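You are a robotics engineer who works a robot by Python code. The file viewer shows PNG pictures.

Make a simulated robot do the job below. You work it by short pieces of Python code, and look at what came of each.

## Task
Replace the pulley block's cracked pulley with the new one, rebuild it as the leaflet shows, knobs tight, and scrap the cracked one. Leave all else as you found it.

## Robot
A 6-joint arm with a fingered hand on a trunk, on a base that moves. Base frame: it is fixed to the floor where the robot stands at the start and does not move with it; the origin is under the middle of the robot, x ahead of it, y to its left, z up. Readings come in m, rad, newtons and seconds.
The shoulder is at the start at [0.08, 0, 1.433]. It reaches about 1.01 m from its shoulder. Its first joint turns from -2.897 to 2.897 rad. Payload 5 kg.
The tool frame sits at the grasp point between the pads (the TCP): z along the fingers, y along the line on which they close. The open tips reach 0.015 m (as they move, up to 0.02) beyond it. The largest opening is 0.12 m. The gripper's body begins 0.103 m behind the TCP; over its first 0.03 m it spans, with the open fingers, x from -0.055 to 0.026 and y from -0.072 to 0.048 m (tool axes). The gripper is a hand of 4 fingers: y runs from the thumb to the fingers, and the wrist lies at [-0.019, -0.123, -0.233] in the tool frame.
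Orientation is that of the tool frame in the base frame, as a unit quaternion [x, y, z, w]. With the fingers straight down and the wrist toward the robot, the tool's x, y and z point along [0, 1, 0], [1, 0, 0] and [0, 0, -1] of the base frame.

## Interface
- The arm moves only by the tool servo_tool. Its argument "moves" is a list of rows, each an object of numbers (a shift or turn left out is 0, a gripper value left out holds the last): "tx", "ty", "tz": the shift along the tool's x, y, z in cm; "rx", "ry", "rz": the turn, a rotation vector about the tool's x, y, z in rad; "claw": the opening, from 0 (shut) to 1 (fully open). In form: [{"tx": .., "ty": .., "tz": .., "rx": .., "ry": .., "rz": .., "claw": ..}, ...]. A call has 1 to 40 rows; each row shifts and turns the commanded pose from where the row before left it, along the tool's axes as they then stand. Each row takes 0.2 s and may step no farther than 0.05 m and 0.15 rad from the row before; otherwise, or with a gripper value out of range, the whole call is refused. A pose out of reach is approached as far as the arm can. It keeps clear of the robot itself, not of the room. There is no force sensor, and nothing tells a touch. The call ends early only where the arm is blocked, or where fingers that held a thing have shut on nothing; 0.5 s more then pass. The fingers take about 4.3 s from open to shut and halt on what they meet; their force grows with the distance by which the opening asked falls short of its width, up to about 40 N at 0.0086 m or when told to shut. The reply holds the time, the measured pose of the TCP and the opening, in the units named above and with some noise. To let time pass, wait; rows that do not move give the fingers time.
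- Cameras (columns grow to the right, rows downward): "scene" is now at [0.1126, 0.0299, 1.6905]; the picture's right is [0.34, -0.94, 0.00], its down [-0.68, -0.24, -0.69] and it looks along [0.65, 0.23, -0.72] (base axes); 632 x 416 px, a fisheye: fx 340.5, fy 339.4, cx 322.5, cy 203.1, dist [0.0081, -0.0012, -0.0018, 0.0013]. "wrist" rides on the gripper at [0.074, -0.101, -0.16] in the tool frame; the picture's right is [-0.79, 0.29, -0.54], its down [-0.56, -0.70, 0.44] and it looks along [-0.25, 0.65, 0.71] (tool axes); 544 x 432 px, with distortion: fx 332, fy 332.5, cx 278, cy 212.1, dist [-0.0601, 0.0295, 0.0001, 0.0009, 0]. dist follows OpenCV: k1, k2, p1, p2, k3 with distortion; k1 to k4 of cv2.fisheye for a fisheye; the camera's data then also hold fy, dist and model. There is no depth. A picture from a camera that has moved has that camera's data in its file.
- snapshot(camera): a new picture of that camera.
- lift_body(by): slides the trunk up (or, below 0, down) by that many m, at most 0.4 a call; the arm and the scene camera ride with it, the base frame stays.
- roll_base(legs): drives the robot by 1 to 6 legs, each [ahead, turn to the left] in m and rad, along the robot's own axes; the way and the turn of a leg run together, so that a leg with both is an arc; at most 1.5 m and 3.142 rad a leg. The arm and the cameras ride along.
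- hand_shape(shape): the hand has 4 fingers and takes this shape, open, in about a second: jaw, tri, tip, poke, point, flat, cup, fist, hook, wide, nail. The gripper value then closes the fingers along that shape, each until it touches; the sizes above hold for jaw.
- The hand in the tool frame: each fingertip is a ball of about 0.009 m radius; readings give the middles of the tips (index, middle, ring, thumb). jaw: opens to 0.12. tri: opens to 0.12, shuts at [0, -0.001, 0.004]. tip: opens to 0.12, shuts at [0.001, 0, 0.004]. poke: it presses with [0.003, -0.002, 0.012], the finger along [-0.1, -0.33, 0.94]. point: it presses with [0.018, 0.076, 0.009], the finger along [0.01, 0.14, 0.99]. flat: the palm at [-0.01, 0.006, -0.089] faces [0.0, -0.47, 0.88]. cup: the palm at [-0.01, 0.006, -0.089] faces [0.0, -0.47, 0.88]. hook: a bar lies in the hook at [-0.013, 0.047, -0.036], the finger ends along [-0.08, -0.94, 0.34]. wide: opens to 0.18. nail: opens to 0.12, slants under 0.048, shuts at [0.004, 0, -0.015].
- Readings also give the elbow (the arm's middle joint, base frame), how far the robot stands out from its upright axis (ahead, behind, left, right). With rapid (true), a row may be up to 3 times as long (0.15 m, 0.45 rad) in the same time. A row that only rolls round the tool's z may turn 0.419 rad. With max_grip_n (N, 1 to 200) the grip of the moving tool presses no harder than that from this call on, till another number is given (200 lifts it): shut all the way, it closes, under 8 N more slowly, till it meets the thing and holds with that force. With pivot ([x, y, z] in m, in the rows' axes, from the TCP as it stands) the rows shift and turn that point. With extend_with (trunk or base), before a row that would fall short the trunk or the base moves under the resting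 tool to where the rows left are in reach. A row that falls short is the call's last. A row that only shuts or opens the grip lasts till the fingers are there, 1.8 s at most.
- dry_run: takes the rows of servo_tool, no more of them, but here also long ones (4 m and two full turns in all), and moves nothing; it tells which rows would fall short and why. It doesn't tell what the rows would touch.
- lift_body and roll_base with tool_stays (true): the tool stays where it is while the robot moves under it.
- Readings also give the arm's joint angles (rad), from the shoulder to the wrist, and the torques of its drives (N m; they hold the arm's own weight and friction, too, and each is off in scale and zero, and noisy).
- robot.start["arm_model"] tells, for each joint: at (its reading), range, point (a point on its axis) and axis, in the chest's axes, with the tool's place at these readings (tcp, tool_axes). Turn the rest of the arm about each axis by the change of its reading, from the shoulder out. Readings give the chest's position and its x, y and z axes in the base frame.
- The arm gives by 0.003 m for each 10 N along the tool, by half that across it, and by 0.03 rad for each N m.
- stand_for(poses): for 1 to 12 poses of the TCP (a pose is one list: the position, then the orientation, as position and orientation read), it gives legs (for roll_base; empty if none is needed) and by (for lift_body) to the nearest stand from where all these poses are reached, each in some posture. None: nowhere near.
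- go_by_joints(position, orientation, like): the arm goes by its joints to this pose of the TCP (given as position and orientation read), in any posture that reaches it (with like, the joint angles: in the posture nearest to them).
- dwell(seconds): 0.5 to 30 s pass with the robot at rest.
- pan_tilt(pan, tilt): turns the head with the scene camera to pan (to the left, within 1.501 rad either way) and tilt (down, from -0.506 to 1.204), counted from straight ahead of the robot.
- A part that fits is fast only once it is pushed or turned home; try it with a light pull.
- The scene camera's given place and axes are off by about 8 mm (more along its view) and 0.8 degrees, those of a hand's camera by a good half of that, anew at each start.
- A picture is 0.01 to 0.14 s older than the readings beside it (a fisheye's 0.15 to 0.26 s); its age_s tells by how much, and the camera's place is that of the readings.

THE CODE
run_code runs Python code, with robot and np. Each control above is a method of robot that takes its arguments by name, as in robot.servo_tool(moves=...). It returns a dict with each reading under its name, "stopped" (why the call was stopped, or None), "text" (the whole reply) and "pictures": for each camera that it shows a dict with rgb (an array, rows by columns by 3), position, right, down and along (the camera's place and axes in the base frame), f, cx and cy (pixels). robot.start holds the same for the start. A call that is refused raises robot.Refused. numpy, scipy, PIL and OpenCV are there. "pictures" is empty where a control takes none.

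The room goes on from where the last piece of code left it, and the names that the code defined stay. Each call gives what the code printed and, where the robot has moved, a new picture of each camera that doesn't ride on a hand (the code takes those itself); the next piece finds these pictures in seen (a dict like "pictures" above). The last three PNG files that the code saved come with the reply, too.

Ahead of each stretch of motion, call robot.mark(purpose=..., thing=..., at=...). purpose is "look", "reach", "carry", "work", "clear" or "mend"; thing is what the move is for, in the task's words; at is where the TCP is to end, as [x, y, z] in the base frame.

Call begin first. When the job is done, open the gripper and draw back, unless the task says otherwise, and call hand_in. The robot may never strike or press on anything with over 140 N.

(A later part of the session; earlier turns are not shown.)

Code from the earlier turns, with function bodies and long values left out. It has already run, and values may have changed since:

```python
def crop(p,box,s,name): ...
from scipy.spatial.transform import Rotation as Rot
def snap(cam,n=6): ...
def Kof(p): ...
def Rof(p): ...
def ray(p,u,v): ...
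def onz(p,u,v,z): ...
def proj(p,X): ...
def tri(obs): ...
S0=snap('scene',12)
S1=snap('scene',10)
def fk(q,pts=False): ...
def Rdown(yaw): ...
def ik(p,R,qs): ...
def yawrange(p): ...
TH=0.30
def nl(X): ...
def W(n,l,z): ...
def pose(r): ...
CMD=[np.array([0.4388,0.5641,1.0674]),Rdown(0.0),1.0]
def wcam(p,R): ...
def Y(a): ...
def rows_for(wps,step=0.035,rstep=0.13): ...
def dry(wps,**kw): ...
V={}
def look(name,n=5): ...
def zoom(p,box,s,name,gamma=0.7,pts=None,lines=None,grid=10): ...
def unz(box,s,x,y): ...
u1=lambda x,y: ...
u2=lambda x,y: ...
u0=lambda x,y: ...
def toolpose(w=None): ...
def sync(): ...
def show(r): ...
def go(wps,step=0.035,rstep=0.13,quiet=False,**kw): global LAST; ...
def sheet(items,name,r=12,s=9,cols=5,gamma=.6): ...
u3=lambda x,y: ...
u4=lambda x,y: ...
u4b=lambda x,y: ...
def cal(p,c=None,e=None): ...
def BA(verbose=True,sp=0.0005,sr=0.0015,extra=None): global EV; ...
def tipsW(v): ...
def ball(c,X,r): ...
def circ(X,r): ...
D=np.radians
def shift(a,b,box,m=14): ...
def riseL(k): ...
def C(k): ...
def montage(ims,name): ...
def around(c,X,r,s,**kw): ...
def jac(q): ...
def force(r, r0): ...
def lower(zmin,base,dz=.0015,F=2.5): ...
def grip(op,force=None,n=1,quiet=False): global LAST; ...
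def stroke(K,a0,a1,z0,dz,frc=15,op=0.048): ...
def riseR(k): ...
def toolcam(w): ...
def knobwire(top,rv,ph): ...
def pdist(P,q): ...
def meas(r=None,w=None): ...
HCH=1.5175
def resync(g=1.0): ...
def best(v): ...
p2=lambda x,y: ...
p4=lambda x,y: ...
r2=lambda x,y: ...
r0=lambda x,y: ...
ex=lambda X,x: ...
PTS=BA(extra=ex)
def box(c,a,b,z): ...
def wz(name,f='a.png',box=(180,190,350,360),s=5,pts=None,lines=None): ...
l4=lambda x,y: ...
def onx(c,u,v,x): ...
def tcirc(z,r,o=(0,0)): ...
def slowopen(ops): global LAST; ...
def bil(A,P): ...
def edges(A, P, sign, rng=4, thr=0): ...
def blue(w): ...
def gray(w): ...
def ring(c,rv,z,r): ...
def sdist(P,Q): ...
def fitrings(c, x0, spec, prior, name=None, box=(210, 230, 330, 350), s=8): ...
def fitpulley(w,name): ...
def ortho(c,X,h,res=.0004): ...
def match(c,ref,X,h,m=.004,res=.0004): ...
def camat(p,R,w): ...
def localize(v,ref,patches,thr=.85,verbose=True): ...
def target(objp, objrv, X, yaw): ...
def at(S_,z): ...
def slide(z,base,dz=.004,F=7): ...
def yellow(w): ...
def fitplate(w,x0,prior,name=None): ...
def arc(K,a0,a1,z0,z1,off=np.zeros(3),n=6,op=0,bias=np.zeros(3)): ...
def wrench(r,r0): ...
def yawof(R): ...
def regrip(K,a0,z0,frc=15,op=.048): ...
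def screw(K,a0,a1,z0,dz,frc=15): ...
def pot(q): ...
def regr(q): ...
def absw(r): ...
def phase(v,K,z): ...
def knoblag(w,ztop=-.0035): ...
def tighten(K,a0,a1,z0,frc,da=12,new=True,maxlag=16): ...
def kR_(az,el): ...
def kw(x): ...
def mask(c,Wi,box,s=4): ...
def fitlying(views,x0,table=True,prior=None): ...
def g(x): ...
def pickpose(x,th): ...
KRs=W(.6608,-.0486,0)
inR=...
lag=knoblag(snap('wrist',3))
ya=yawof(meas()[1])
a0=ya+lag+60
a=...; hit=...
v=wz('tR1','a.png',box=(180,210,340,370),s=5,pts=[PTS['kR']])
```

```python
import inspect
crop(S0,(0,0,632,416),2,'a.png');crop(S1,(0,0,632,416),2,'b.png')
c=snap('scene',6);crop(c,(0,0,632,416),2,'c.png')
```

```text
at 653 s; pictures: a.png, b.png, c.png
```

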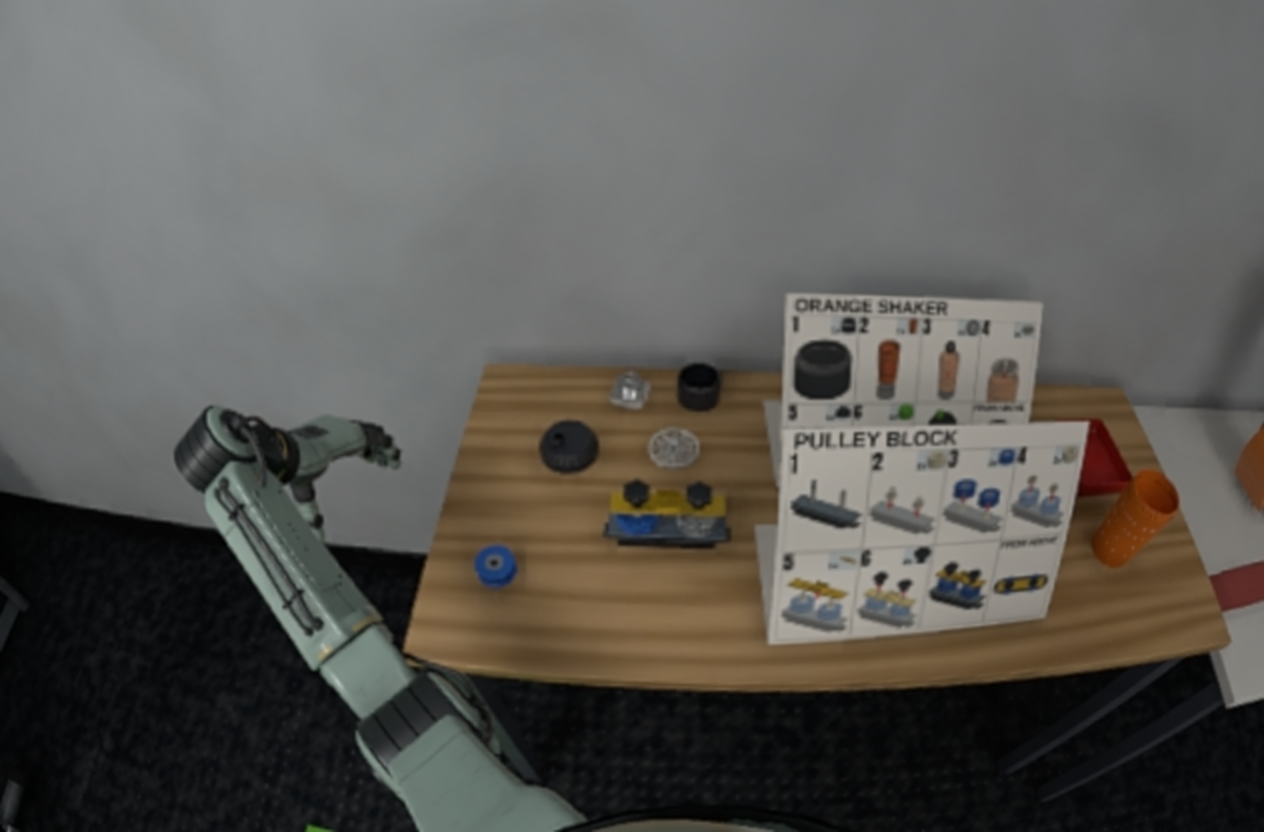

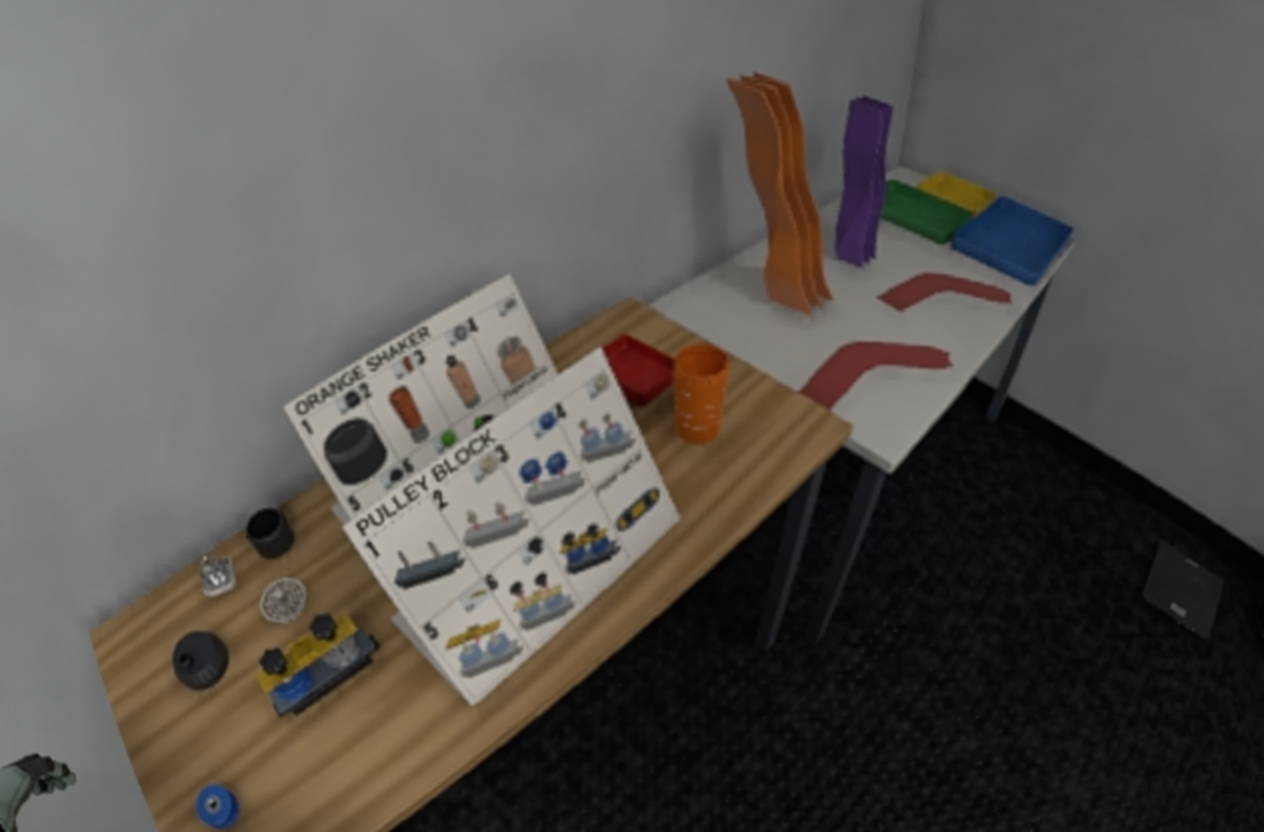

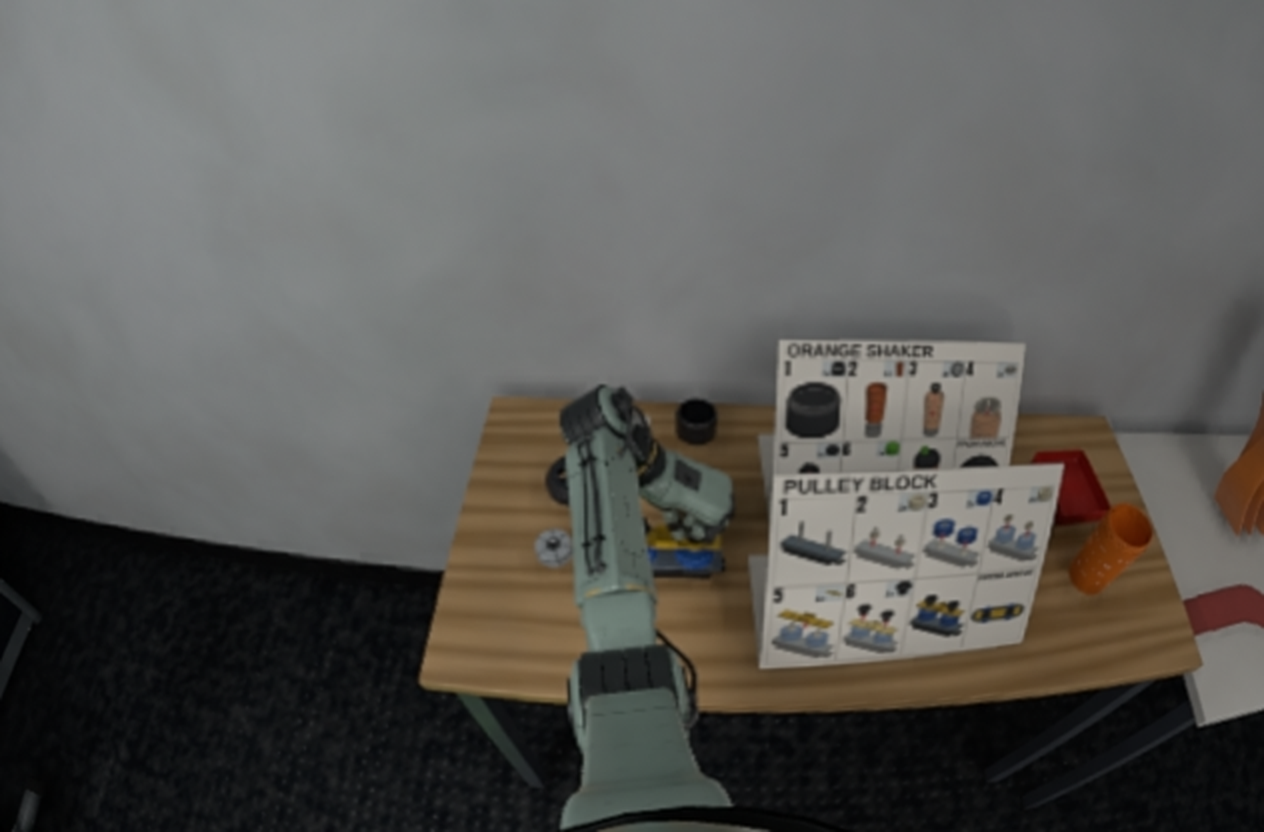

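```python
robot.mark(purpose='clear',thing='right knob',at=list(W(.6608,-.0486,.99)))
slowopen([.03,.036,.052])
resync(1.0)
print(nl(CMD[0]),np.degrees(yawof(CMD[1])) if abs(yawof(CMD[1]))<7 else yawof(CMD[1]))
wps=[(W(.6608,-.0486,.988),Y(D(-96)),.056,.02),(W(.667,.06,.995),Y(D(-50)),.07),(W(.672,.171,.975),Y(0),.09)]
dry(wps)
v=look('rel_r');crop(v['w'],(0,0,544,432),2,'a.png')
```

```text
t 654.6 stop None nlz [ 0.6584 -0.0478  0.9527] err mm [-2.4  0.8  0.9] roterr [ 0.002  0.001 -0.007] open 0.0531 
   tips [0.0004, 0.0355, 0.0054] [-0.0003, -0.0356, 0.0033] tq [0.28, 22.36, 0.42, 9.95, -1.25, -0.06, 0.06] q [-0.469, 0.548, 0.0, 1.122, -0.635, -1.827, 1.747]
resync [-1.5  0.4  0.7] [ 0.003   0.0007 -0.0075]
[ 0.6593 -0.0482  0.9525] -97.08722887967437
16 every row is in reach
fingertips at the last pose, as now bent (base frame): [[0.626, 0.372, 0.97], [0.591, 0.35, 1.031], [0.594, 0.328, 1.041], [0.557, 0.351, 0.971]]
at 655 s; pictures: scene, a.png
```

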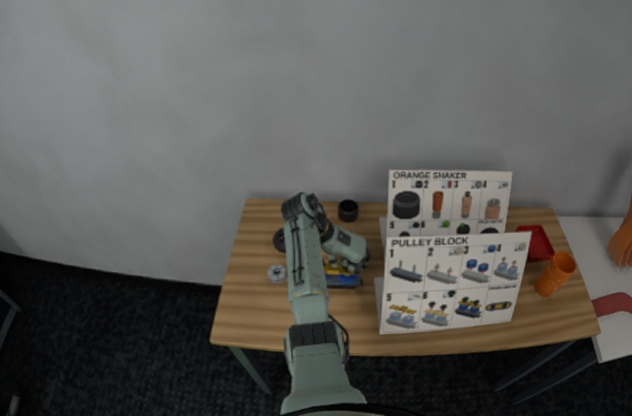

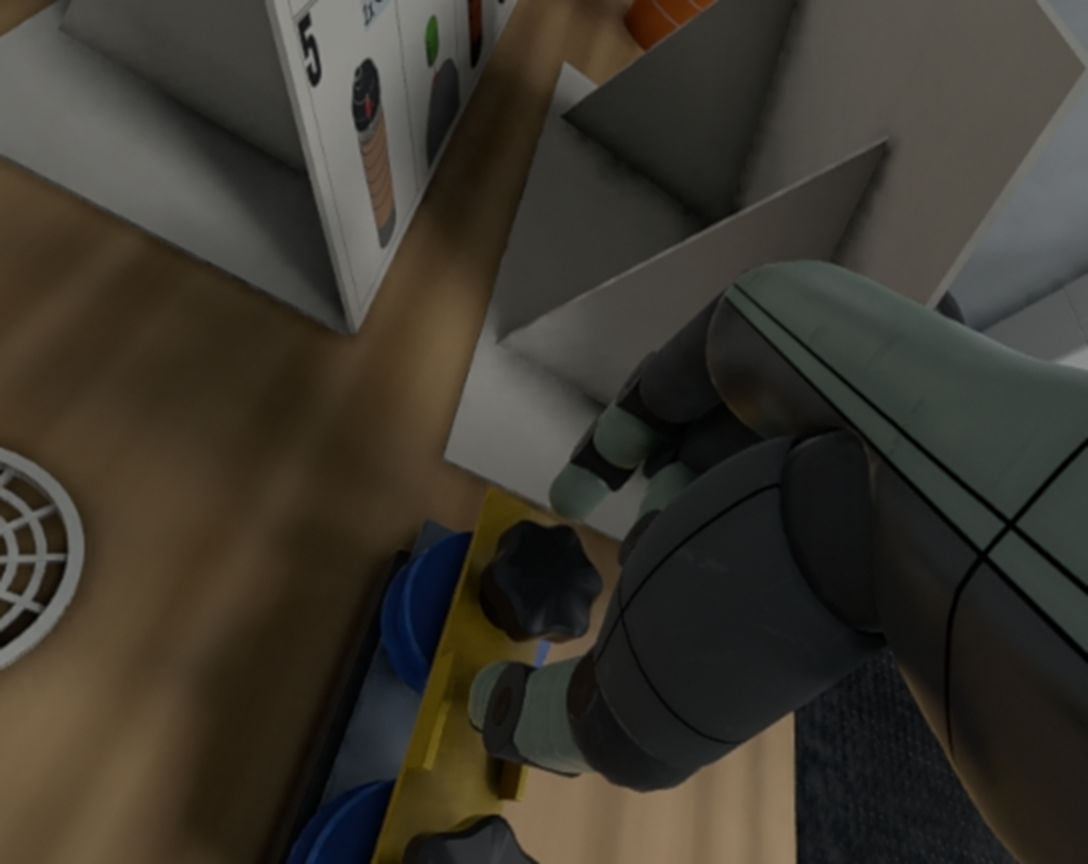

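```python
robot.mark(purpose='reach',thing='cracked pulley',at=list(W(.675,.171,.869)))
wps=[(W(.6598,-.0484,.988),Y(D(-96)),.056,.02),(W(.667,.06,.995),Y(D(-50)),.075),(W(.674,.16,.975),Y(D(-5)),.10),(W(.675,.171,.945),Y(0),.105)]
go(wps)
LAST=robot.hand_shape(shape='tri');CMD[2]=1.0;show(LAST)
v=look('pre_cr');crop(v['w'],(0,0,544,432),2,'a.png');crop(v['s'],(230,200,400,320),6,'b.png')
```

```text
t 658.5 stop None nlz [0.6754 0.17   0.9438] err mm [ 0.4 -1.  -1.2] roterr [-0.001 -0.002 -0.001] open 0.1074 
   tips [0.0012, 0.0614, 0.0054] [0.0006, -0.0633, 0.0041] tq [0.9, 20.73, -0.26, 12.18, -0.29, 1.48, 0.15] q [-0.653, 0.325, 0.0, 1.456, -0.23, -1.173, 0.377]
t 659.4 stop None nlz [0.6762 0.1707 0.9441] err mm [ 1.2 -0.3 -0.9] roterr [ 0.001 -0.005 -0.004] open 0.1158 
   tips [0.0104, 0.068, 0.0045] [0.0, -0.0703, 0.0018] tq [0.29, 19.52, 0.11, 11.56, -0.35, 1.31, 0.12] q [-0.651, 0.323, 0.0, 1.459, -0.229, -1.171, 0.379]
at 659 s; pictures: scene, a.png, b.png
```

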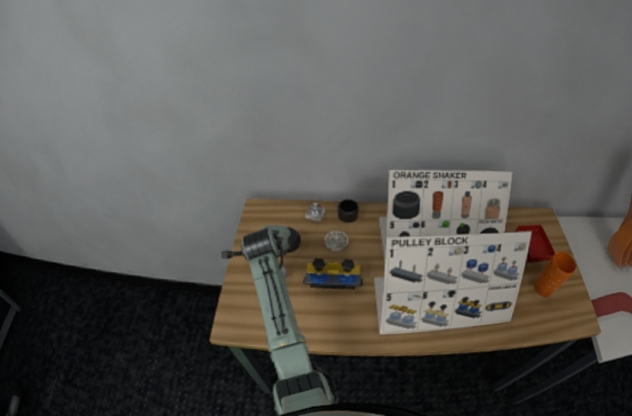

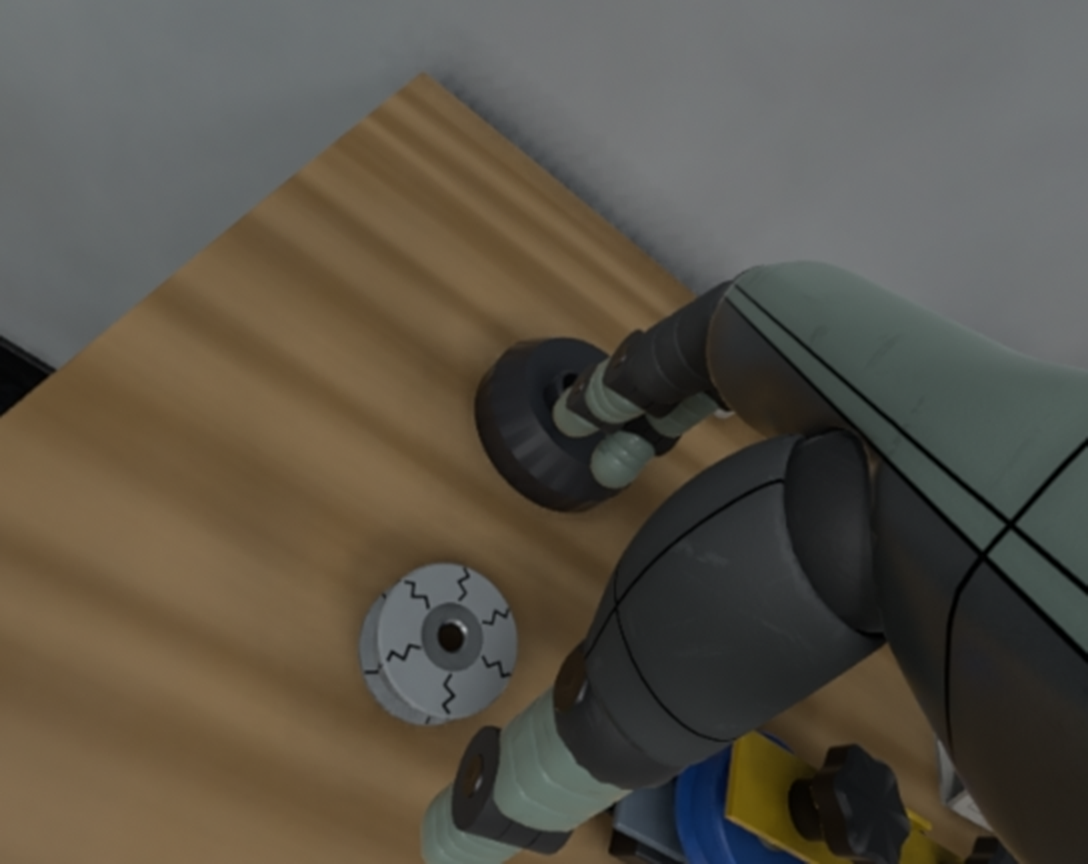

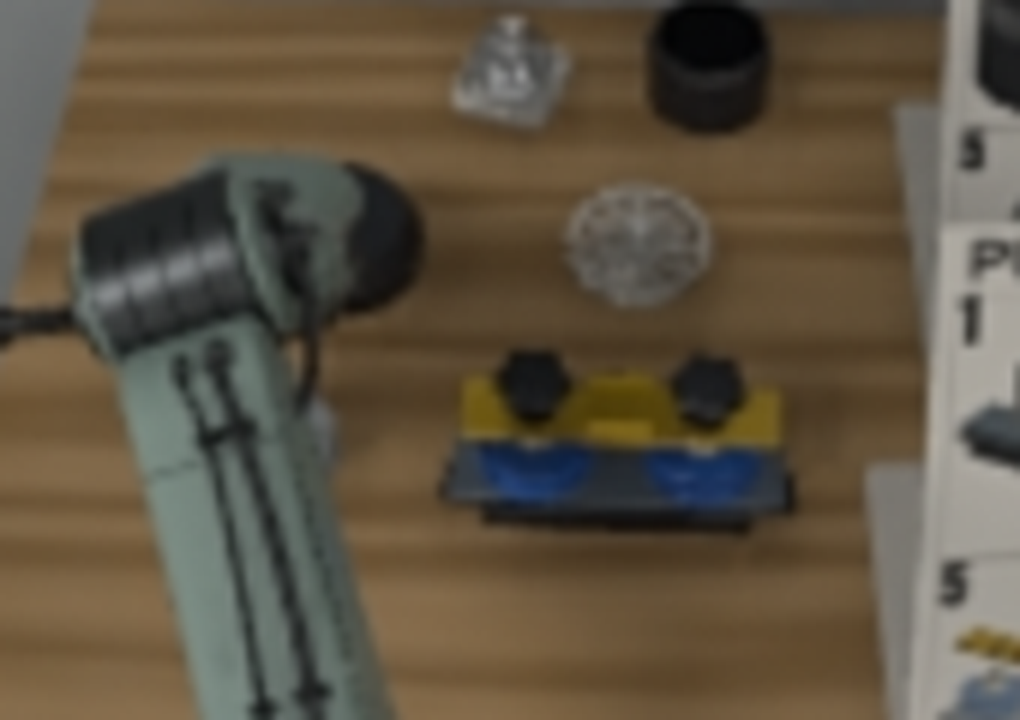

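```python
c=cal(best(V['pre_cr']));P=onz(c,452/2-.25,636/2-.25,.8745);print(nl(P))
assert np.linalg.norm(nl(P)[:2]-[.6735,.1715])<.004
go([(W(.675,.171,.905),Y(0),.085,.013),(W(.675,.171,.869),Y(0),.07,.012)])
grip(0,10)
v=look('cr_grip');crop(v['w'],(100,120,400,400),3,'a.png')
```

```text
[0.6746 0.1699 0.8745]
t 661.3 stop None nlz [0.674  0.1711 0.8684] err mm [-1.   0.1 -0.6] roterr [ 0.001 -0.001 -0.004] open 0.0655 
   tips [0.0106, 0.0423, 0.005] [0.0, -0.0413, 0.0031] tq [1.06, 19.1, 0.64, 11.55, -0.28, 1.34, -0.02] q [-0.654, 0.325, 0.0, 1.236, -0.258, -0.96, 0.442]
t 663.0 stop None nlz [0.6739 0.171  0.8684] err mm [-1.1  0.  -0.6] roterr [ 0.001 -0.001 -0.004] open 0.045 
   tips [0.011, 0.0288, 0.004] [0.0014, -0.0324, 0.0033] tq [0.7, 18.59, 0.28, 12.1, -0.3, 1.41, 0.15] q [-0.654, 0.323, 0.0, 1.237, -0.26, -0.958, 0.442]
at 663 s; pictures: scene, a.png
```

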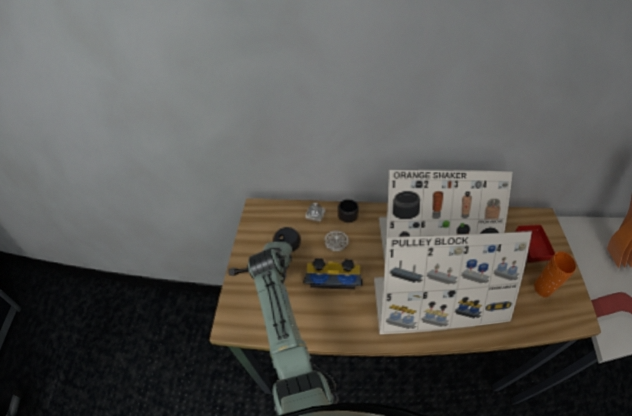

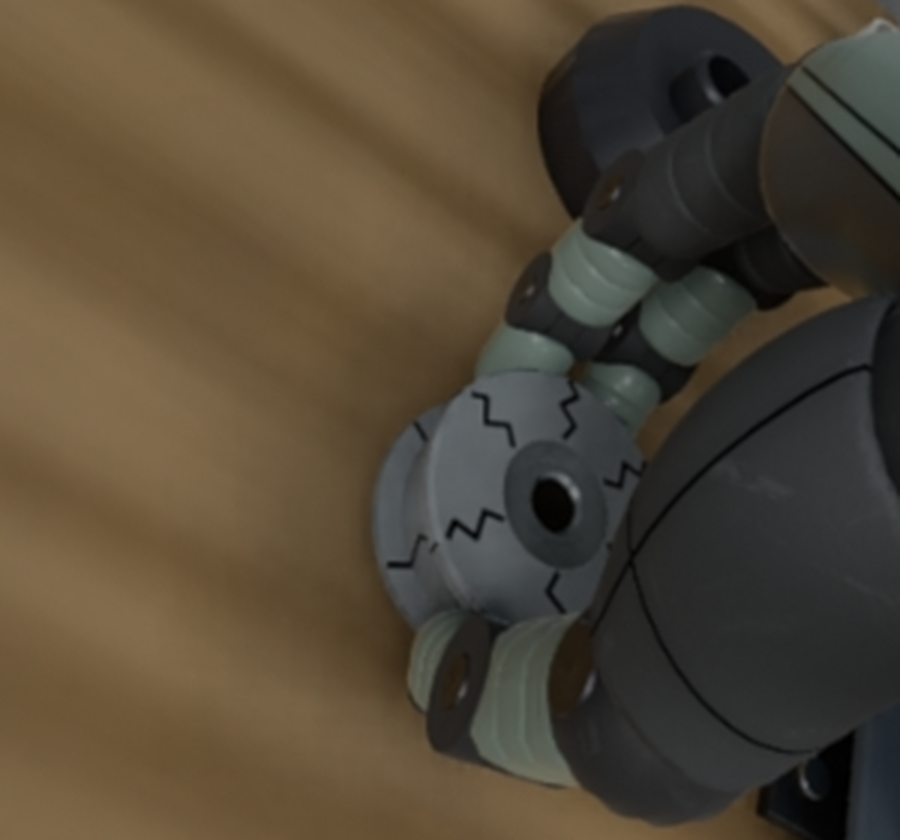

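```python
print(robot.start['arm_model'])
s=snap('scene',16);V['s_pre']=s
zoom(cal(s),(480,200,620,340),7,'a.png',.7)
zoom(cal(S1),(280,140,450,260),7,'b.png',.7)
```

```text
{'at': [-1.16221, 0.63897, 0.0, 1.40918, -0.59271, -1.72596, 0.9704], 'range': [[-2.86234, 2.86234], [-1.15192, 2.16421], [0.0, 0.0], [0.03491, 2.56563], [-2.86234, 2.86234], [-2.00713, 2.00713], [-3.00197, 3.00197]], 'point': [[0.0799, -0.0003, 0.1051], [0.0799, -0.0003, 0.0001], [0.1089, 0.0666, -0.098], [0.1888, 0.2511, -0.3036], [0.2342, 0.3561, -0.288], [0.3158, 0.5444, -0.1818], [0.3579, 0.5444, -0.2377]], 'axis': [[0.0001, 0.0002, -1.0], [0.9177, -0.3974, 0.0], [0.0, 0.0, 0.0], [0.9177, -0.3974, 0.0], [0.3529, 0.815, 0.4595], [0.6591, -0.5652, 0.4962], [0.6016, 0.0003, -0.7988]], 'slides': [False, False, False, False, False, False, False], 'tcp': [0.4387, 0.564, -0.4148], 'tool_axes': [[0.0, 1.0, 0.0004], [1.0, 0.0, -0.0002], [-0.0002, 0.0004, -1.0]]}
at 663 s; pictures: a.png, b.png
```

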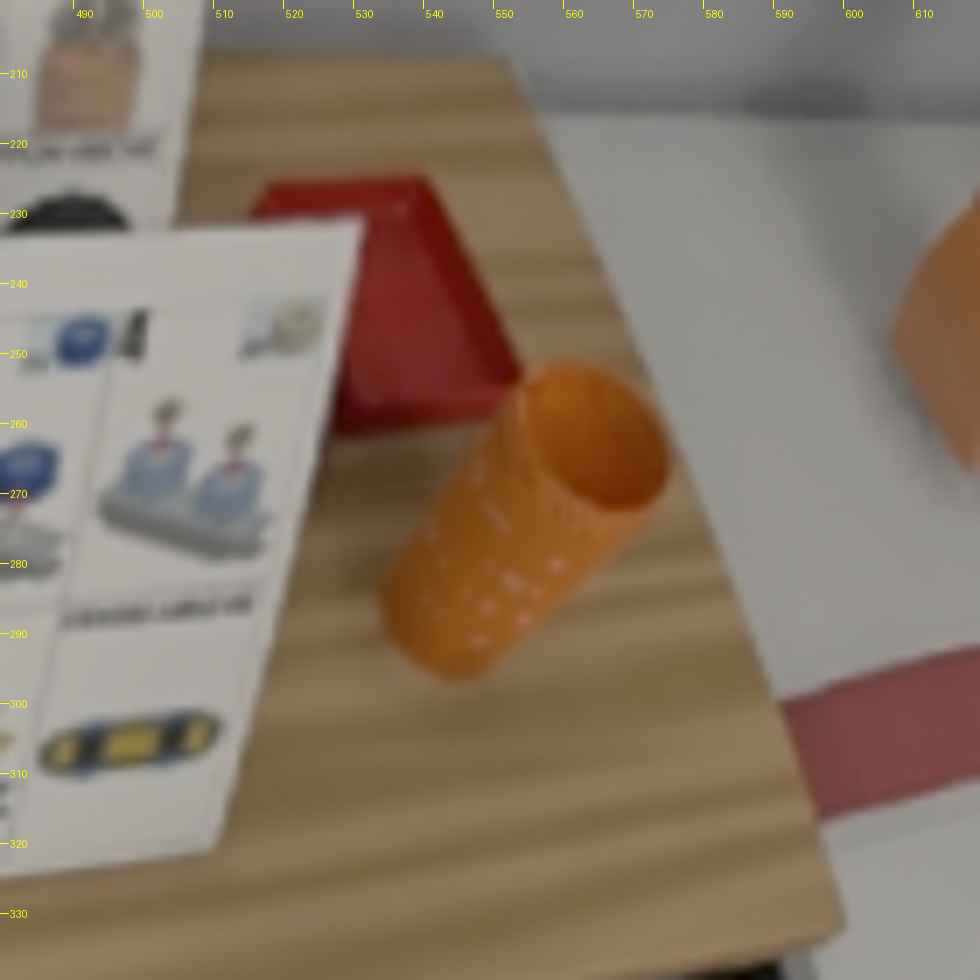

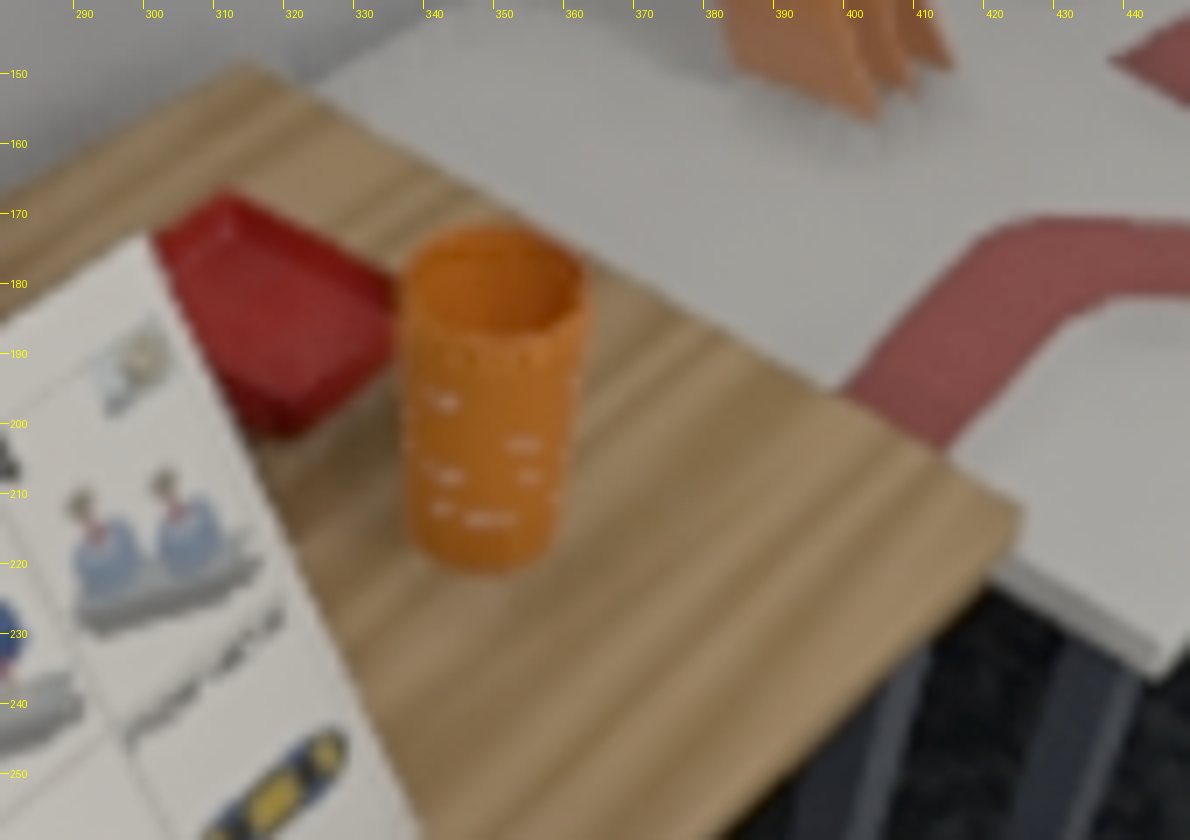

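```python
c=cal(V['s_pre'])
def P_(c,box,s,x,y,z): return nl(onz(c,box[0]+x/s-.5,box[1]+y/s-.5,z))
b=(480,200)
for z in (.88,.89):
    print(z,'rim FL,FR,NR,NL',[P_(c,b,7,x,y,z) for x,y in [(268,183),(428,176),(526,378),(345,402)]])
print('bottom near-left',P_(c,b,7,340,437,.851))
print('cup base',P_(c,b,7,442,612,.851),[P_(c,b,7,597,436,z) for z in (.99,1.0,1.01,1.02,1.03)])
print('table corners',P_(c,b,7,508,58,.851),P_(c,b,7,845,925,.851))
print('leaflet bottom right',P_(c,b,7,217,850,.851),'top',[P_(c,b,7,365,215,z) for z in (1.10,1.115)])
print('rear leaflet top right',[nl(onz(c,512,172,z)) for z in(1.09,1.115)])
c1=cal(S1);b=(280,140)
print('S1 rim',[P_(c1,b,7,x,y,.885) for x,y in [(225,187),(285,403)]],P_(c1,b,7,285,440,.851))
print('cup',P_(c1,b,7,482,520,.851),[P_(c1,b,7,494,277,z) for z in (.99,1.0,1.01,1.02)])
print('table front', [nl(onz(c,u,v,.851)) for u,v in [(210,341),(320,354),(400,354),(500,347)]])
print('legs', nl(onz(c1,766/2,648/2,0)),nl(onz(c1,824/2,638/2,0)),nl(onz(c,536/2,786/2,0)))
```

```text
0.88 rim FL,FR,NR,NL [array([ 0.8807, -0.7017,  0.88  ]), array([ 0.8863, -0.8135,  0.88  ]), array([ 0.7465, -0.823 ,  0.88  ]), array([ 0.7356, -0.6986,  0.88  ])]
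0.89 rim FL,FR,NR,NL [array([ 0.8722, -0.694 ,  0.89  ]), array([ 0.8778, -0.8046,  0.89  ]), array([ 0.7395, -0.814 ,  0.89  ]), array([ 0.7287, -0.691 ,  0.89  ])]
bottom near-left [ 0.7336 -0.7098  0.851 ]
cup base [ 0.6262 -0.7369  0.851 ] [array([ 0.6354, -0.7528,  0.99  ]), array([ 0.6288, -0.7434,  1.    ]), array([ 0.6223, -0.734 ,  1.01  ]), array([ 0.6157, -0.7246,  1.02  ]), array([ 0.6091, -0.7152,  1.03  ])]
table corners [ 1.0069 -0.9447  0.851 ] [ 0.4256 -0.9355  0.851 ]
leaflet bottom right [ 0.5104 -0.5707  0.851 ] top [array([ 0.6769, -0.5753,  1.1   ]), array([ 0.6645, -0.5628,  1.115 ])]
rear leaflet top right [array([ 0.9419, -0.6098,  1.09  ]), array([ 0.9119, -0.5881,  1.115 ])]
S1 rim [array([ 0.8857, -0.8125,  0.885 ]), array([ 0.7319, -0.7065,  0.885 ])] [ 0.7386 -0.7123  0.851 ]
cup [ 0.6254 -0.739   0.851 ] [array([ 0.6402, -0.7563,  0.99  ]), array([ 0.6323, -0.7468,  1.    ]), array([ 0.6245, -0.7372,  1.01  ]), array([ 0.6167, -0.7277,  1.02  ])]
table front [array([0.4332, 0.3422, 0.851 ]), array([0.4228, 0.0209, 0.851 ]), array([ 0.4251, -0.2023,  0.851 ]), array([ 0.4267, -0.5139,  0.851 ])]
legs [ 0.4554 -0.8918  0.    ] [ 0.3514 -1.0245  0.    ] [0.4639 0.3056 0.    ]
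at 663 s; pictures: none, as the robot has not moved
```

```python
def drive(legs,st=(0.,0.,0.)):
    x,y,h=st;out=[(x,y,h)]
    for a,t in legs:
        for i in range(20):
            h+=t/40;x+=a/20*np.cos(h);y+=a/20*np.sin(h);h+=t/40
            out.append((x,y,h))
    return np.array(out)
legs=[[0,D(-92)+TH],[.42,0],[.14,D(46)]]
tr=drive(legs);e=tr[-1];print(e,nl(np.array([e[0],e[1],0])),np.degrees(e[2]-TH))
L=[circ(np.array([tr[i,0],tr[i,1],0]),.36) for i in (30,40,60)]
zoom(cal(S1),(0,0,632,416),2,'a.png',.5,lines=L,grid=0)
q=np.array(LAST['joint angles'])
def inrobot(P,R,st,h):
    Rz=Rot.from_rotvec([0,0,-st[2]]).as_matrix();return Rz@(P-np.array([st[0],st[1],h])),Rz@R
def tilt(R,a): return R@Rot.from_rotvec([a,0,0]).as_matrix()
print('tilt dir',tilt(Y(0),-.2)[:,2])
for P,R in [(W(.675,.171,.93),Y(0)),(W(.6,.15,1.02),Y(D(7))),(W(.485,.12,1.06),Y(D(14))),(W(.485,.12,1.06),tilt(Y(D(14)),-.2))]:
    q,err=ik(*inrobot(P,R,(0,0,0),HCH),q);print(np.round(q,2),round(err,4),fk(q,True)[2][3]+[0,0,HCH])
for P,R,h in [(W(.65,-.72,1.06),Y(D(-8)),HCH),(W(.81,-.76,1.05),Y(0),HCH),(W(.81,-.76,.99),Y(0),HCH),(W(.81,-.76,.93),Y(0),HCH),(W(.81,-.76,.873),Y(0),HCH-.09),(W(.81,-.76,.873),Y(0),HCH-.12)]:
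    q,err=ik(*inrobot(P,R,e,h),q);print(np.round(q,2),round(err,4),fk(q,True)[2][3]+[0,0,h])
```

```text
[ 0.1943 -0.5124 -0.5029] [ 0.0342 -0.547   0.    ] -46.000000000000014
tilt dir [ 0.1898  0.0587 -0.9801]
[-0.65  0.32  0.    1.42 -0.23 -1.14  0.39] 0.0 [0.2114 0.1004 1.1436]
[-0.63  0.18  0.    1.89 -0.13 -1.44  0.19] 0.0 [0.1693 0.0652 1.1239]
[-0.61 -0.04  0.    2.3  -0.04 -1.61  0.05] 0.0 [0.0969 0.0117 1.1091]
[-0.62 -0.19  0.    2.34 -0.06 -1.31  0.07] 0.0 [ 0.0472 -0.0238  1.1106]
[-0.54  0.27  0.    1.89  0.07 -1.52 -0.1 ] 0.0 [0.2066 0.0756 1.1362]
[-0.52  0.68  0.    1.18  0.18 -1.23 -0.29] 0.0 [0.328  0.1412 1.2248]
[-0.52  0.66  0.    1.03  0.19 -1.07 -0.32] 0.0 [0.3237 0.1387 1.22  ]
[-0.52  0.68  0.    0.82  0.22 -0.89 -0.37] 0.0 [0.3287 0.1416 1.2256]
[-0.52  0.66  0.    0.95  0.2  -0.99 -0.34] 0.0 [0.3245 0.1391 1.1309]
[-0.52  0.66  0.    1.04  0.19 -1.08 -0.32] 0.0 [0.3237 0.1387 1.1001]
at 663 s; pictures: a.png
```

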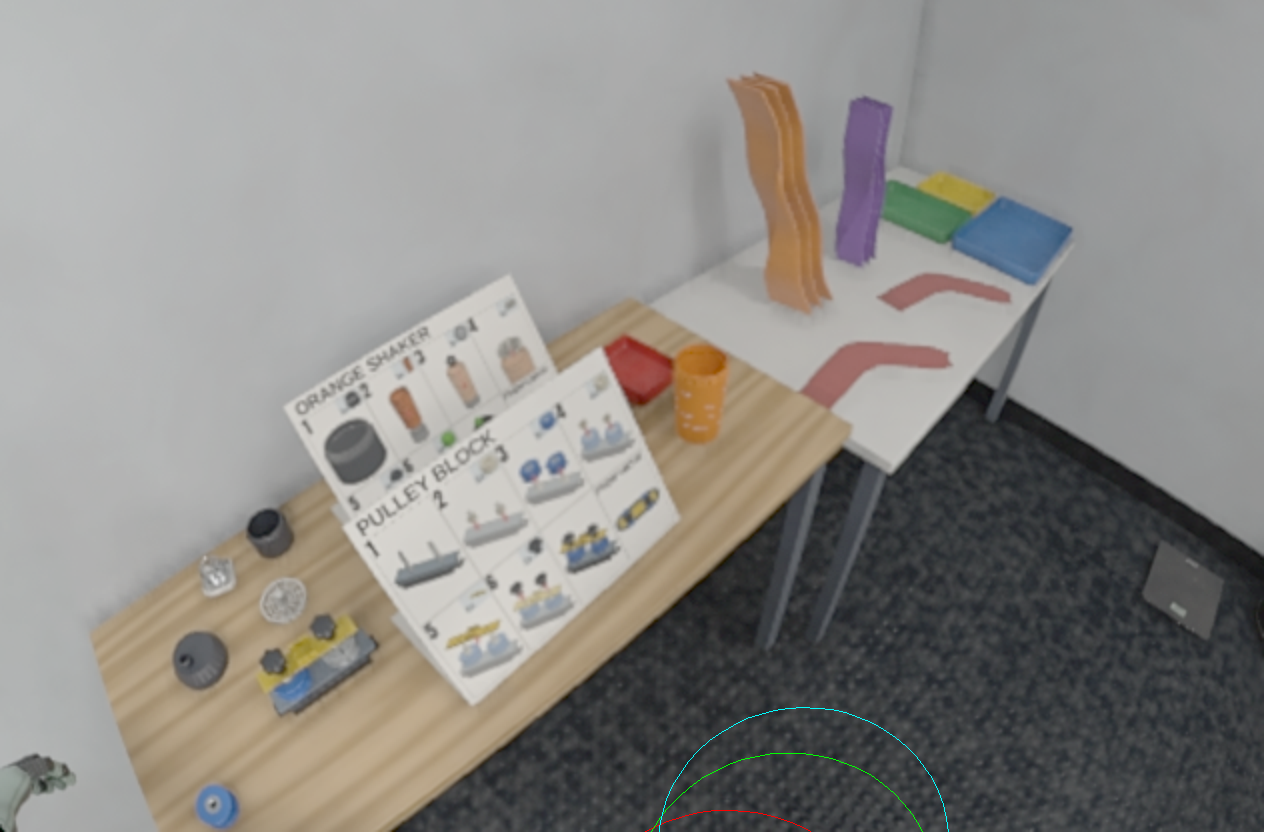

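```python
c0=cal(S0)
for z in (0,.05,.2,.4): print(z,[nl(onz(c0,u,v,z)) for u,v in [(154,413),(166,415)]])
wps=[(W(.675,.171,.885),Y(0),None,.008),(W(.67,.17,.93),Y(0),None,.02),(W(.61,.155,1.03),Y(D(7))),(W(.515,.128,1.08),Y(D(14)))]
dry(wps)
zoom(c0,(0,300,320,416),4,'a.png',.5,lines=[circ(np.zeros(3),.45)],grid=20)
# earlier wrist views that show the robot's own base / floor
for k,v in V.items():
    if isinstance(v,dict) and 'w' in v:
        w=v['w'];d=np.array([.0,.3,0])-w['position'];d/=np.linalg.norm(d)
        a=np.degrees(np.arccos(d@w['along']))
        if a<52: print(k,round(a))
```

```text
0 [array([0.2374, 0.863 , 0.    ]), array([0.2426, 0.794 , 0.    ])]
0.05 [array([0.2339, 0.837 , 0.05  ]), array([0.239 , 0.7701, 0.05  ])]
0.2 [array([0.2235, 0.7593, 0.2   ]), array([0.2281, 0.6985, 0.2   ])]
0.4 [array([0.2096, 0.6556, 0.4   ]), array([0.2136, 0.6029, 0.4   ])]
13 every row is in reach
fingertips at the last pose, as now bent (base frame): [[0.473, 0.299, 1.076], [0.487, 0.28, 1.075], [0.464, 0.242, 1.151], [0.426, 0.259, 1.077]]
a1 44
a2 38
a3 39
a4 45
a5 48
g1 49
r0 50
kl7 35
kl8 35
sL360 35
sL540 35
sL720 35
sL900 35
sL1080 35
sL1260 35
tL1 35
kr5 34
kr6 34
sR240 34
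sR360 34
sR480 34
sR600 34
sR720 34
sR840 34
sR960 34
sR1080 34
sR1200 34
sR1320 34
sR1440 34
tR0 34
tR1 49
rel_r 49
at 663 s; pictures: scene, a.png
```

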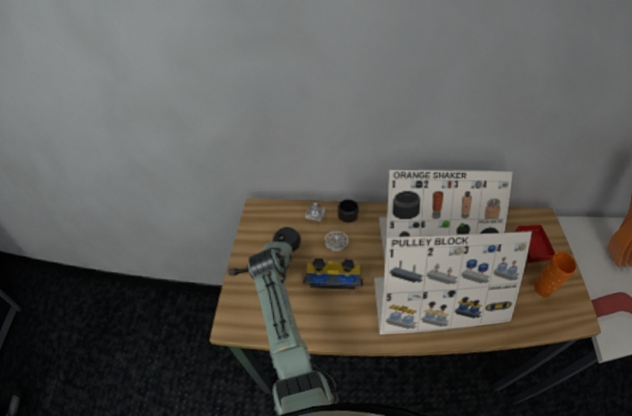

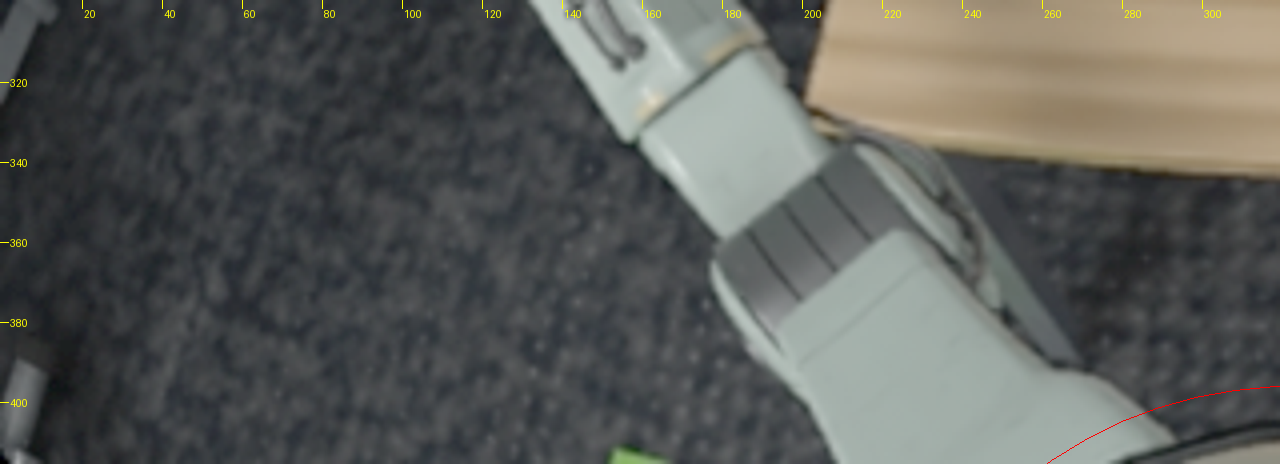

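```python
for k,f in [('a2','a.png'),('kr5','b.png'),('a4','c.png')]:
    zoom(cal(V[k]['w']),(0,0,544,432),2,f,.5,lines=[circ(np.zeros(3),.34)],grid=0)
```

```text
at 663 s; pictures: a.png, b.png, c.png
```

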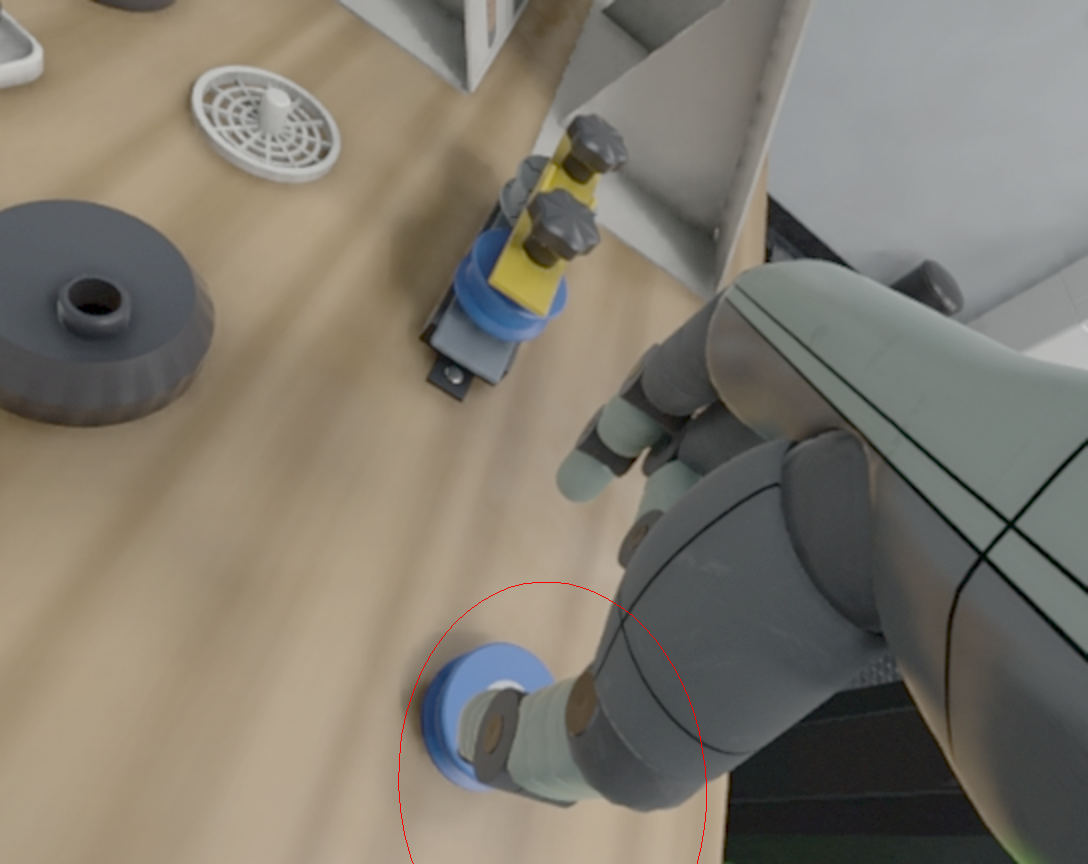

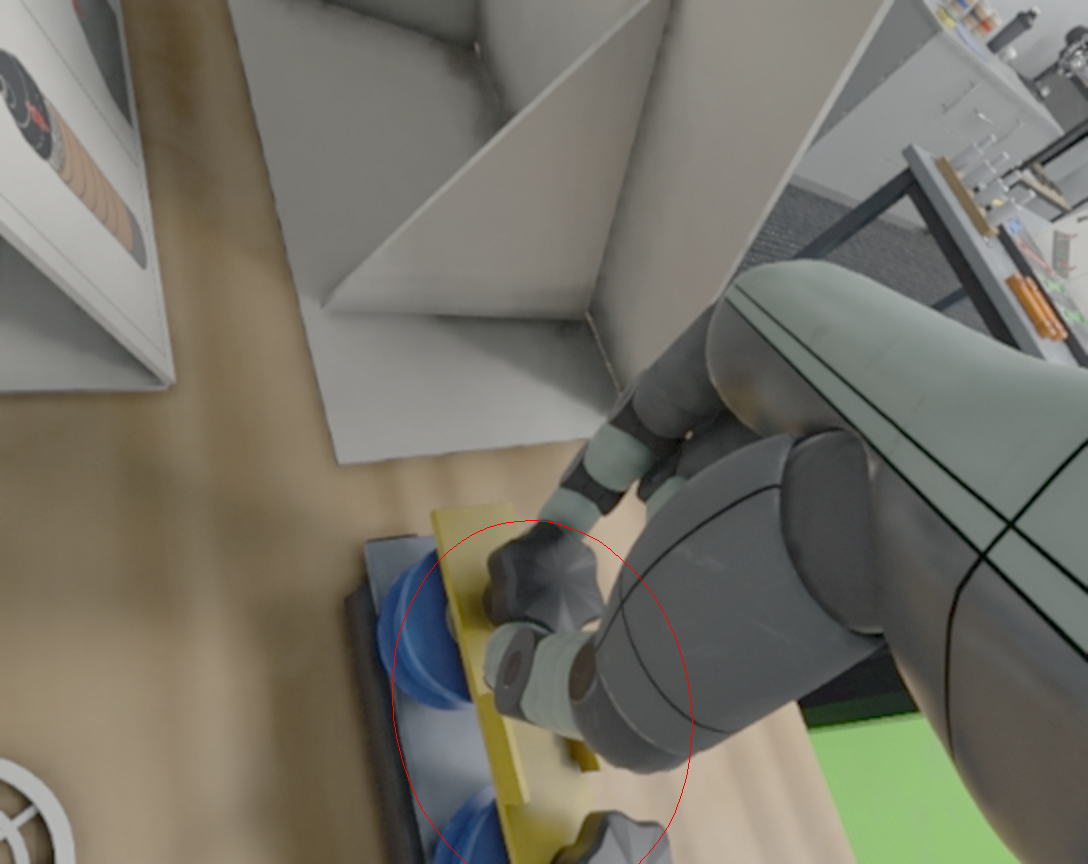

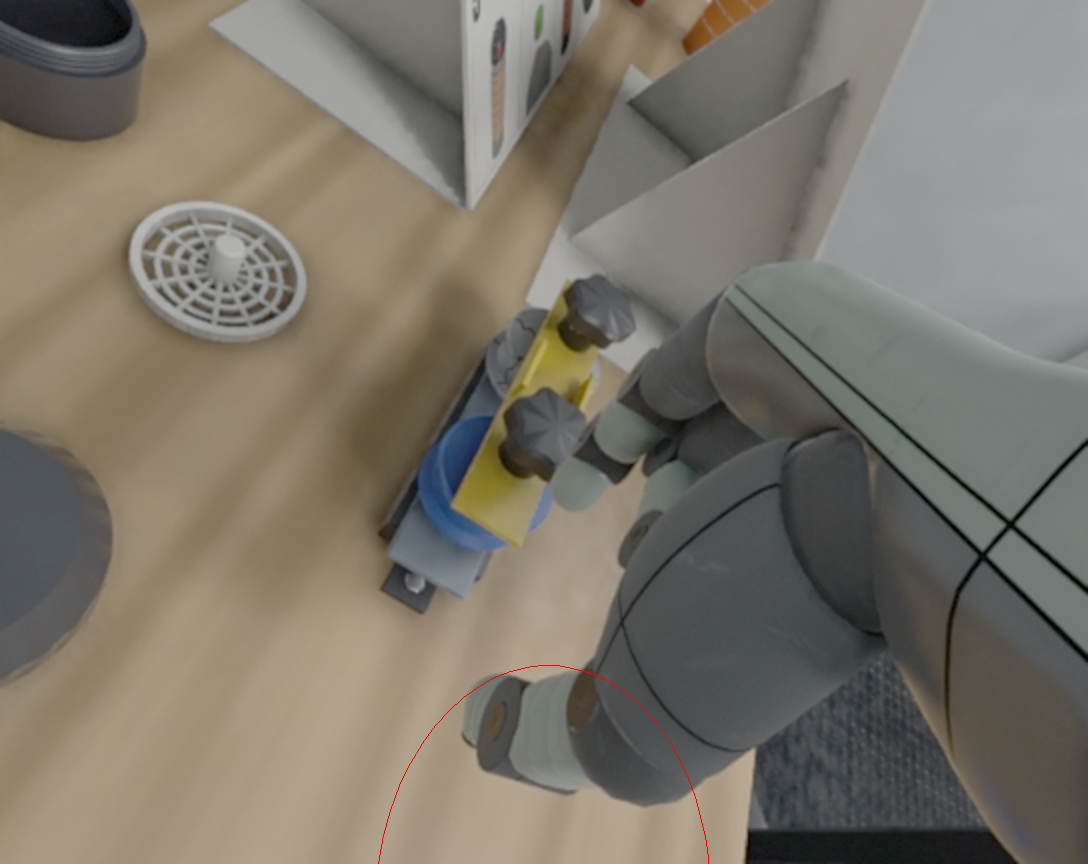

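```python
c=cal(V['kr5']['w']);print(nl(c['position']))
for z in (.7,.8,.9): print(z,nl(onz(c,456,73,z)),nl(onz(c,525,180,z)))
print('floor',nl(onz(c,400,128,0)),nl(onz(c,395,92,0)))
for u,v in [(404,364),(459,356),(400,351),(444,323)]:
    d=ray(c,u,v);o=c['position'];print([np.round(o+d*(x-o[0])/d[0],3) for x in (.1,0,-.1)])
```

```text
[ 0.7831 -0.0214  1.1215]
0.7 [-1.2684 -1.1165  0.7   ] [-1.2986 -0.377   0.7   ]
0.8 [-0.7817 -0.8567  0.8   ] [-0.8048 -0.2926  0.8   ]
0.9 [-0.295  -0.5969  0.9   ] [-0.3109 -0.2083  0.9   ]
floor [-1.8464 -1.3475  0.    ] [-2.1303 -1.8363  0.    ]
[array([0.1  , 0.147, 0.625]), array([-0.   ,  0.137,  0.549]), array([-0.1  ,  0.127,  0.473])]
[array([0.1  , 0.148, 0.752]), array([0.   , 0.138, 0.696]), array([-0.1  ,  0.128,  0.639])]
[array([0.1  , 0.12 , 0.621]), array([0.   , 0.106, 0.545]), array([-0.1  ,  0.092,  0.468])]
[array([0.1  , 0.084, 0.741]), array([0.   , 0.065, 0.683]), array([-0.1  ,  0.045,  0.624])]
at 663 s; pictures: none, as the robot has not moved
```

```python
import cv2
def corner(k):
    a=cv2.cvtColor(V['kr5']['w']['rgb'],cv2.COLOR_RGB2GRAY)[62:92,440:470];b=cv2.cvtColor(V[k]['w']['rgb'],cv2.COLOR_RGB2GRAY)[20:150,380:540]
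    a=cv2.resize(a,None,fx=4,fy=4);b=cv2.resize(b,None,fx=4,fy=4)
    m=cv2.matchTemplate(b,a,cv2.TM_CCOEFF_NORMED);_,mx,_,l=cv2.minMaxLoc(m);return 380+l[0]/4+16,20+l[1]/4+11,mx
A=np.zeros((3,3));B=np.zeros(3)
for k in ['kr5','kr6','sR240','sR600','sR960','kl7','kl8','sL360','sL720','sL1080']:
    u,v,m=corner(k);c=cal(V[k]['w']);d=ray(c,u,v);d/=np.linalg.norm(d);print(k,u,v,round(m,2))
    if m>.6: M=np.eye(3)-np.outer(d,d);A+=M;B+=M@c['position']
print(nl(np.linalg.solve(A,B)))
zoom(cal(V['sL720']['w']),(330,0,544,220),5,'a.png',.6,grid=0)
```

```text
kr5 456.0 73.0 1.0
kr6 454.5 73.5 1.0
sR240 457.0 70.5 1.0
sR600 456.75 72.5 1.0
sR960 456.25 70.5 1.0
kl7 488.25 107.5 0.98
kl8 486.75 105.25 0.98
sL360 484.5 106.5 0.98
sL720 488.25 104.75 0.99
sL1080 486.75 103.75 0.99
[-0.6026 -0.7594  0.8362]
at 663 s; pictures: a.png
```

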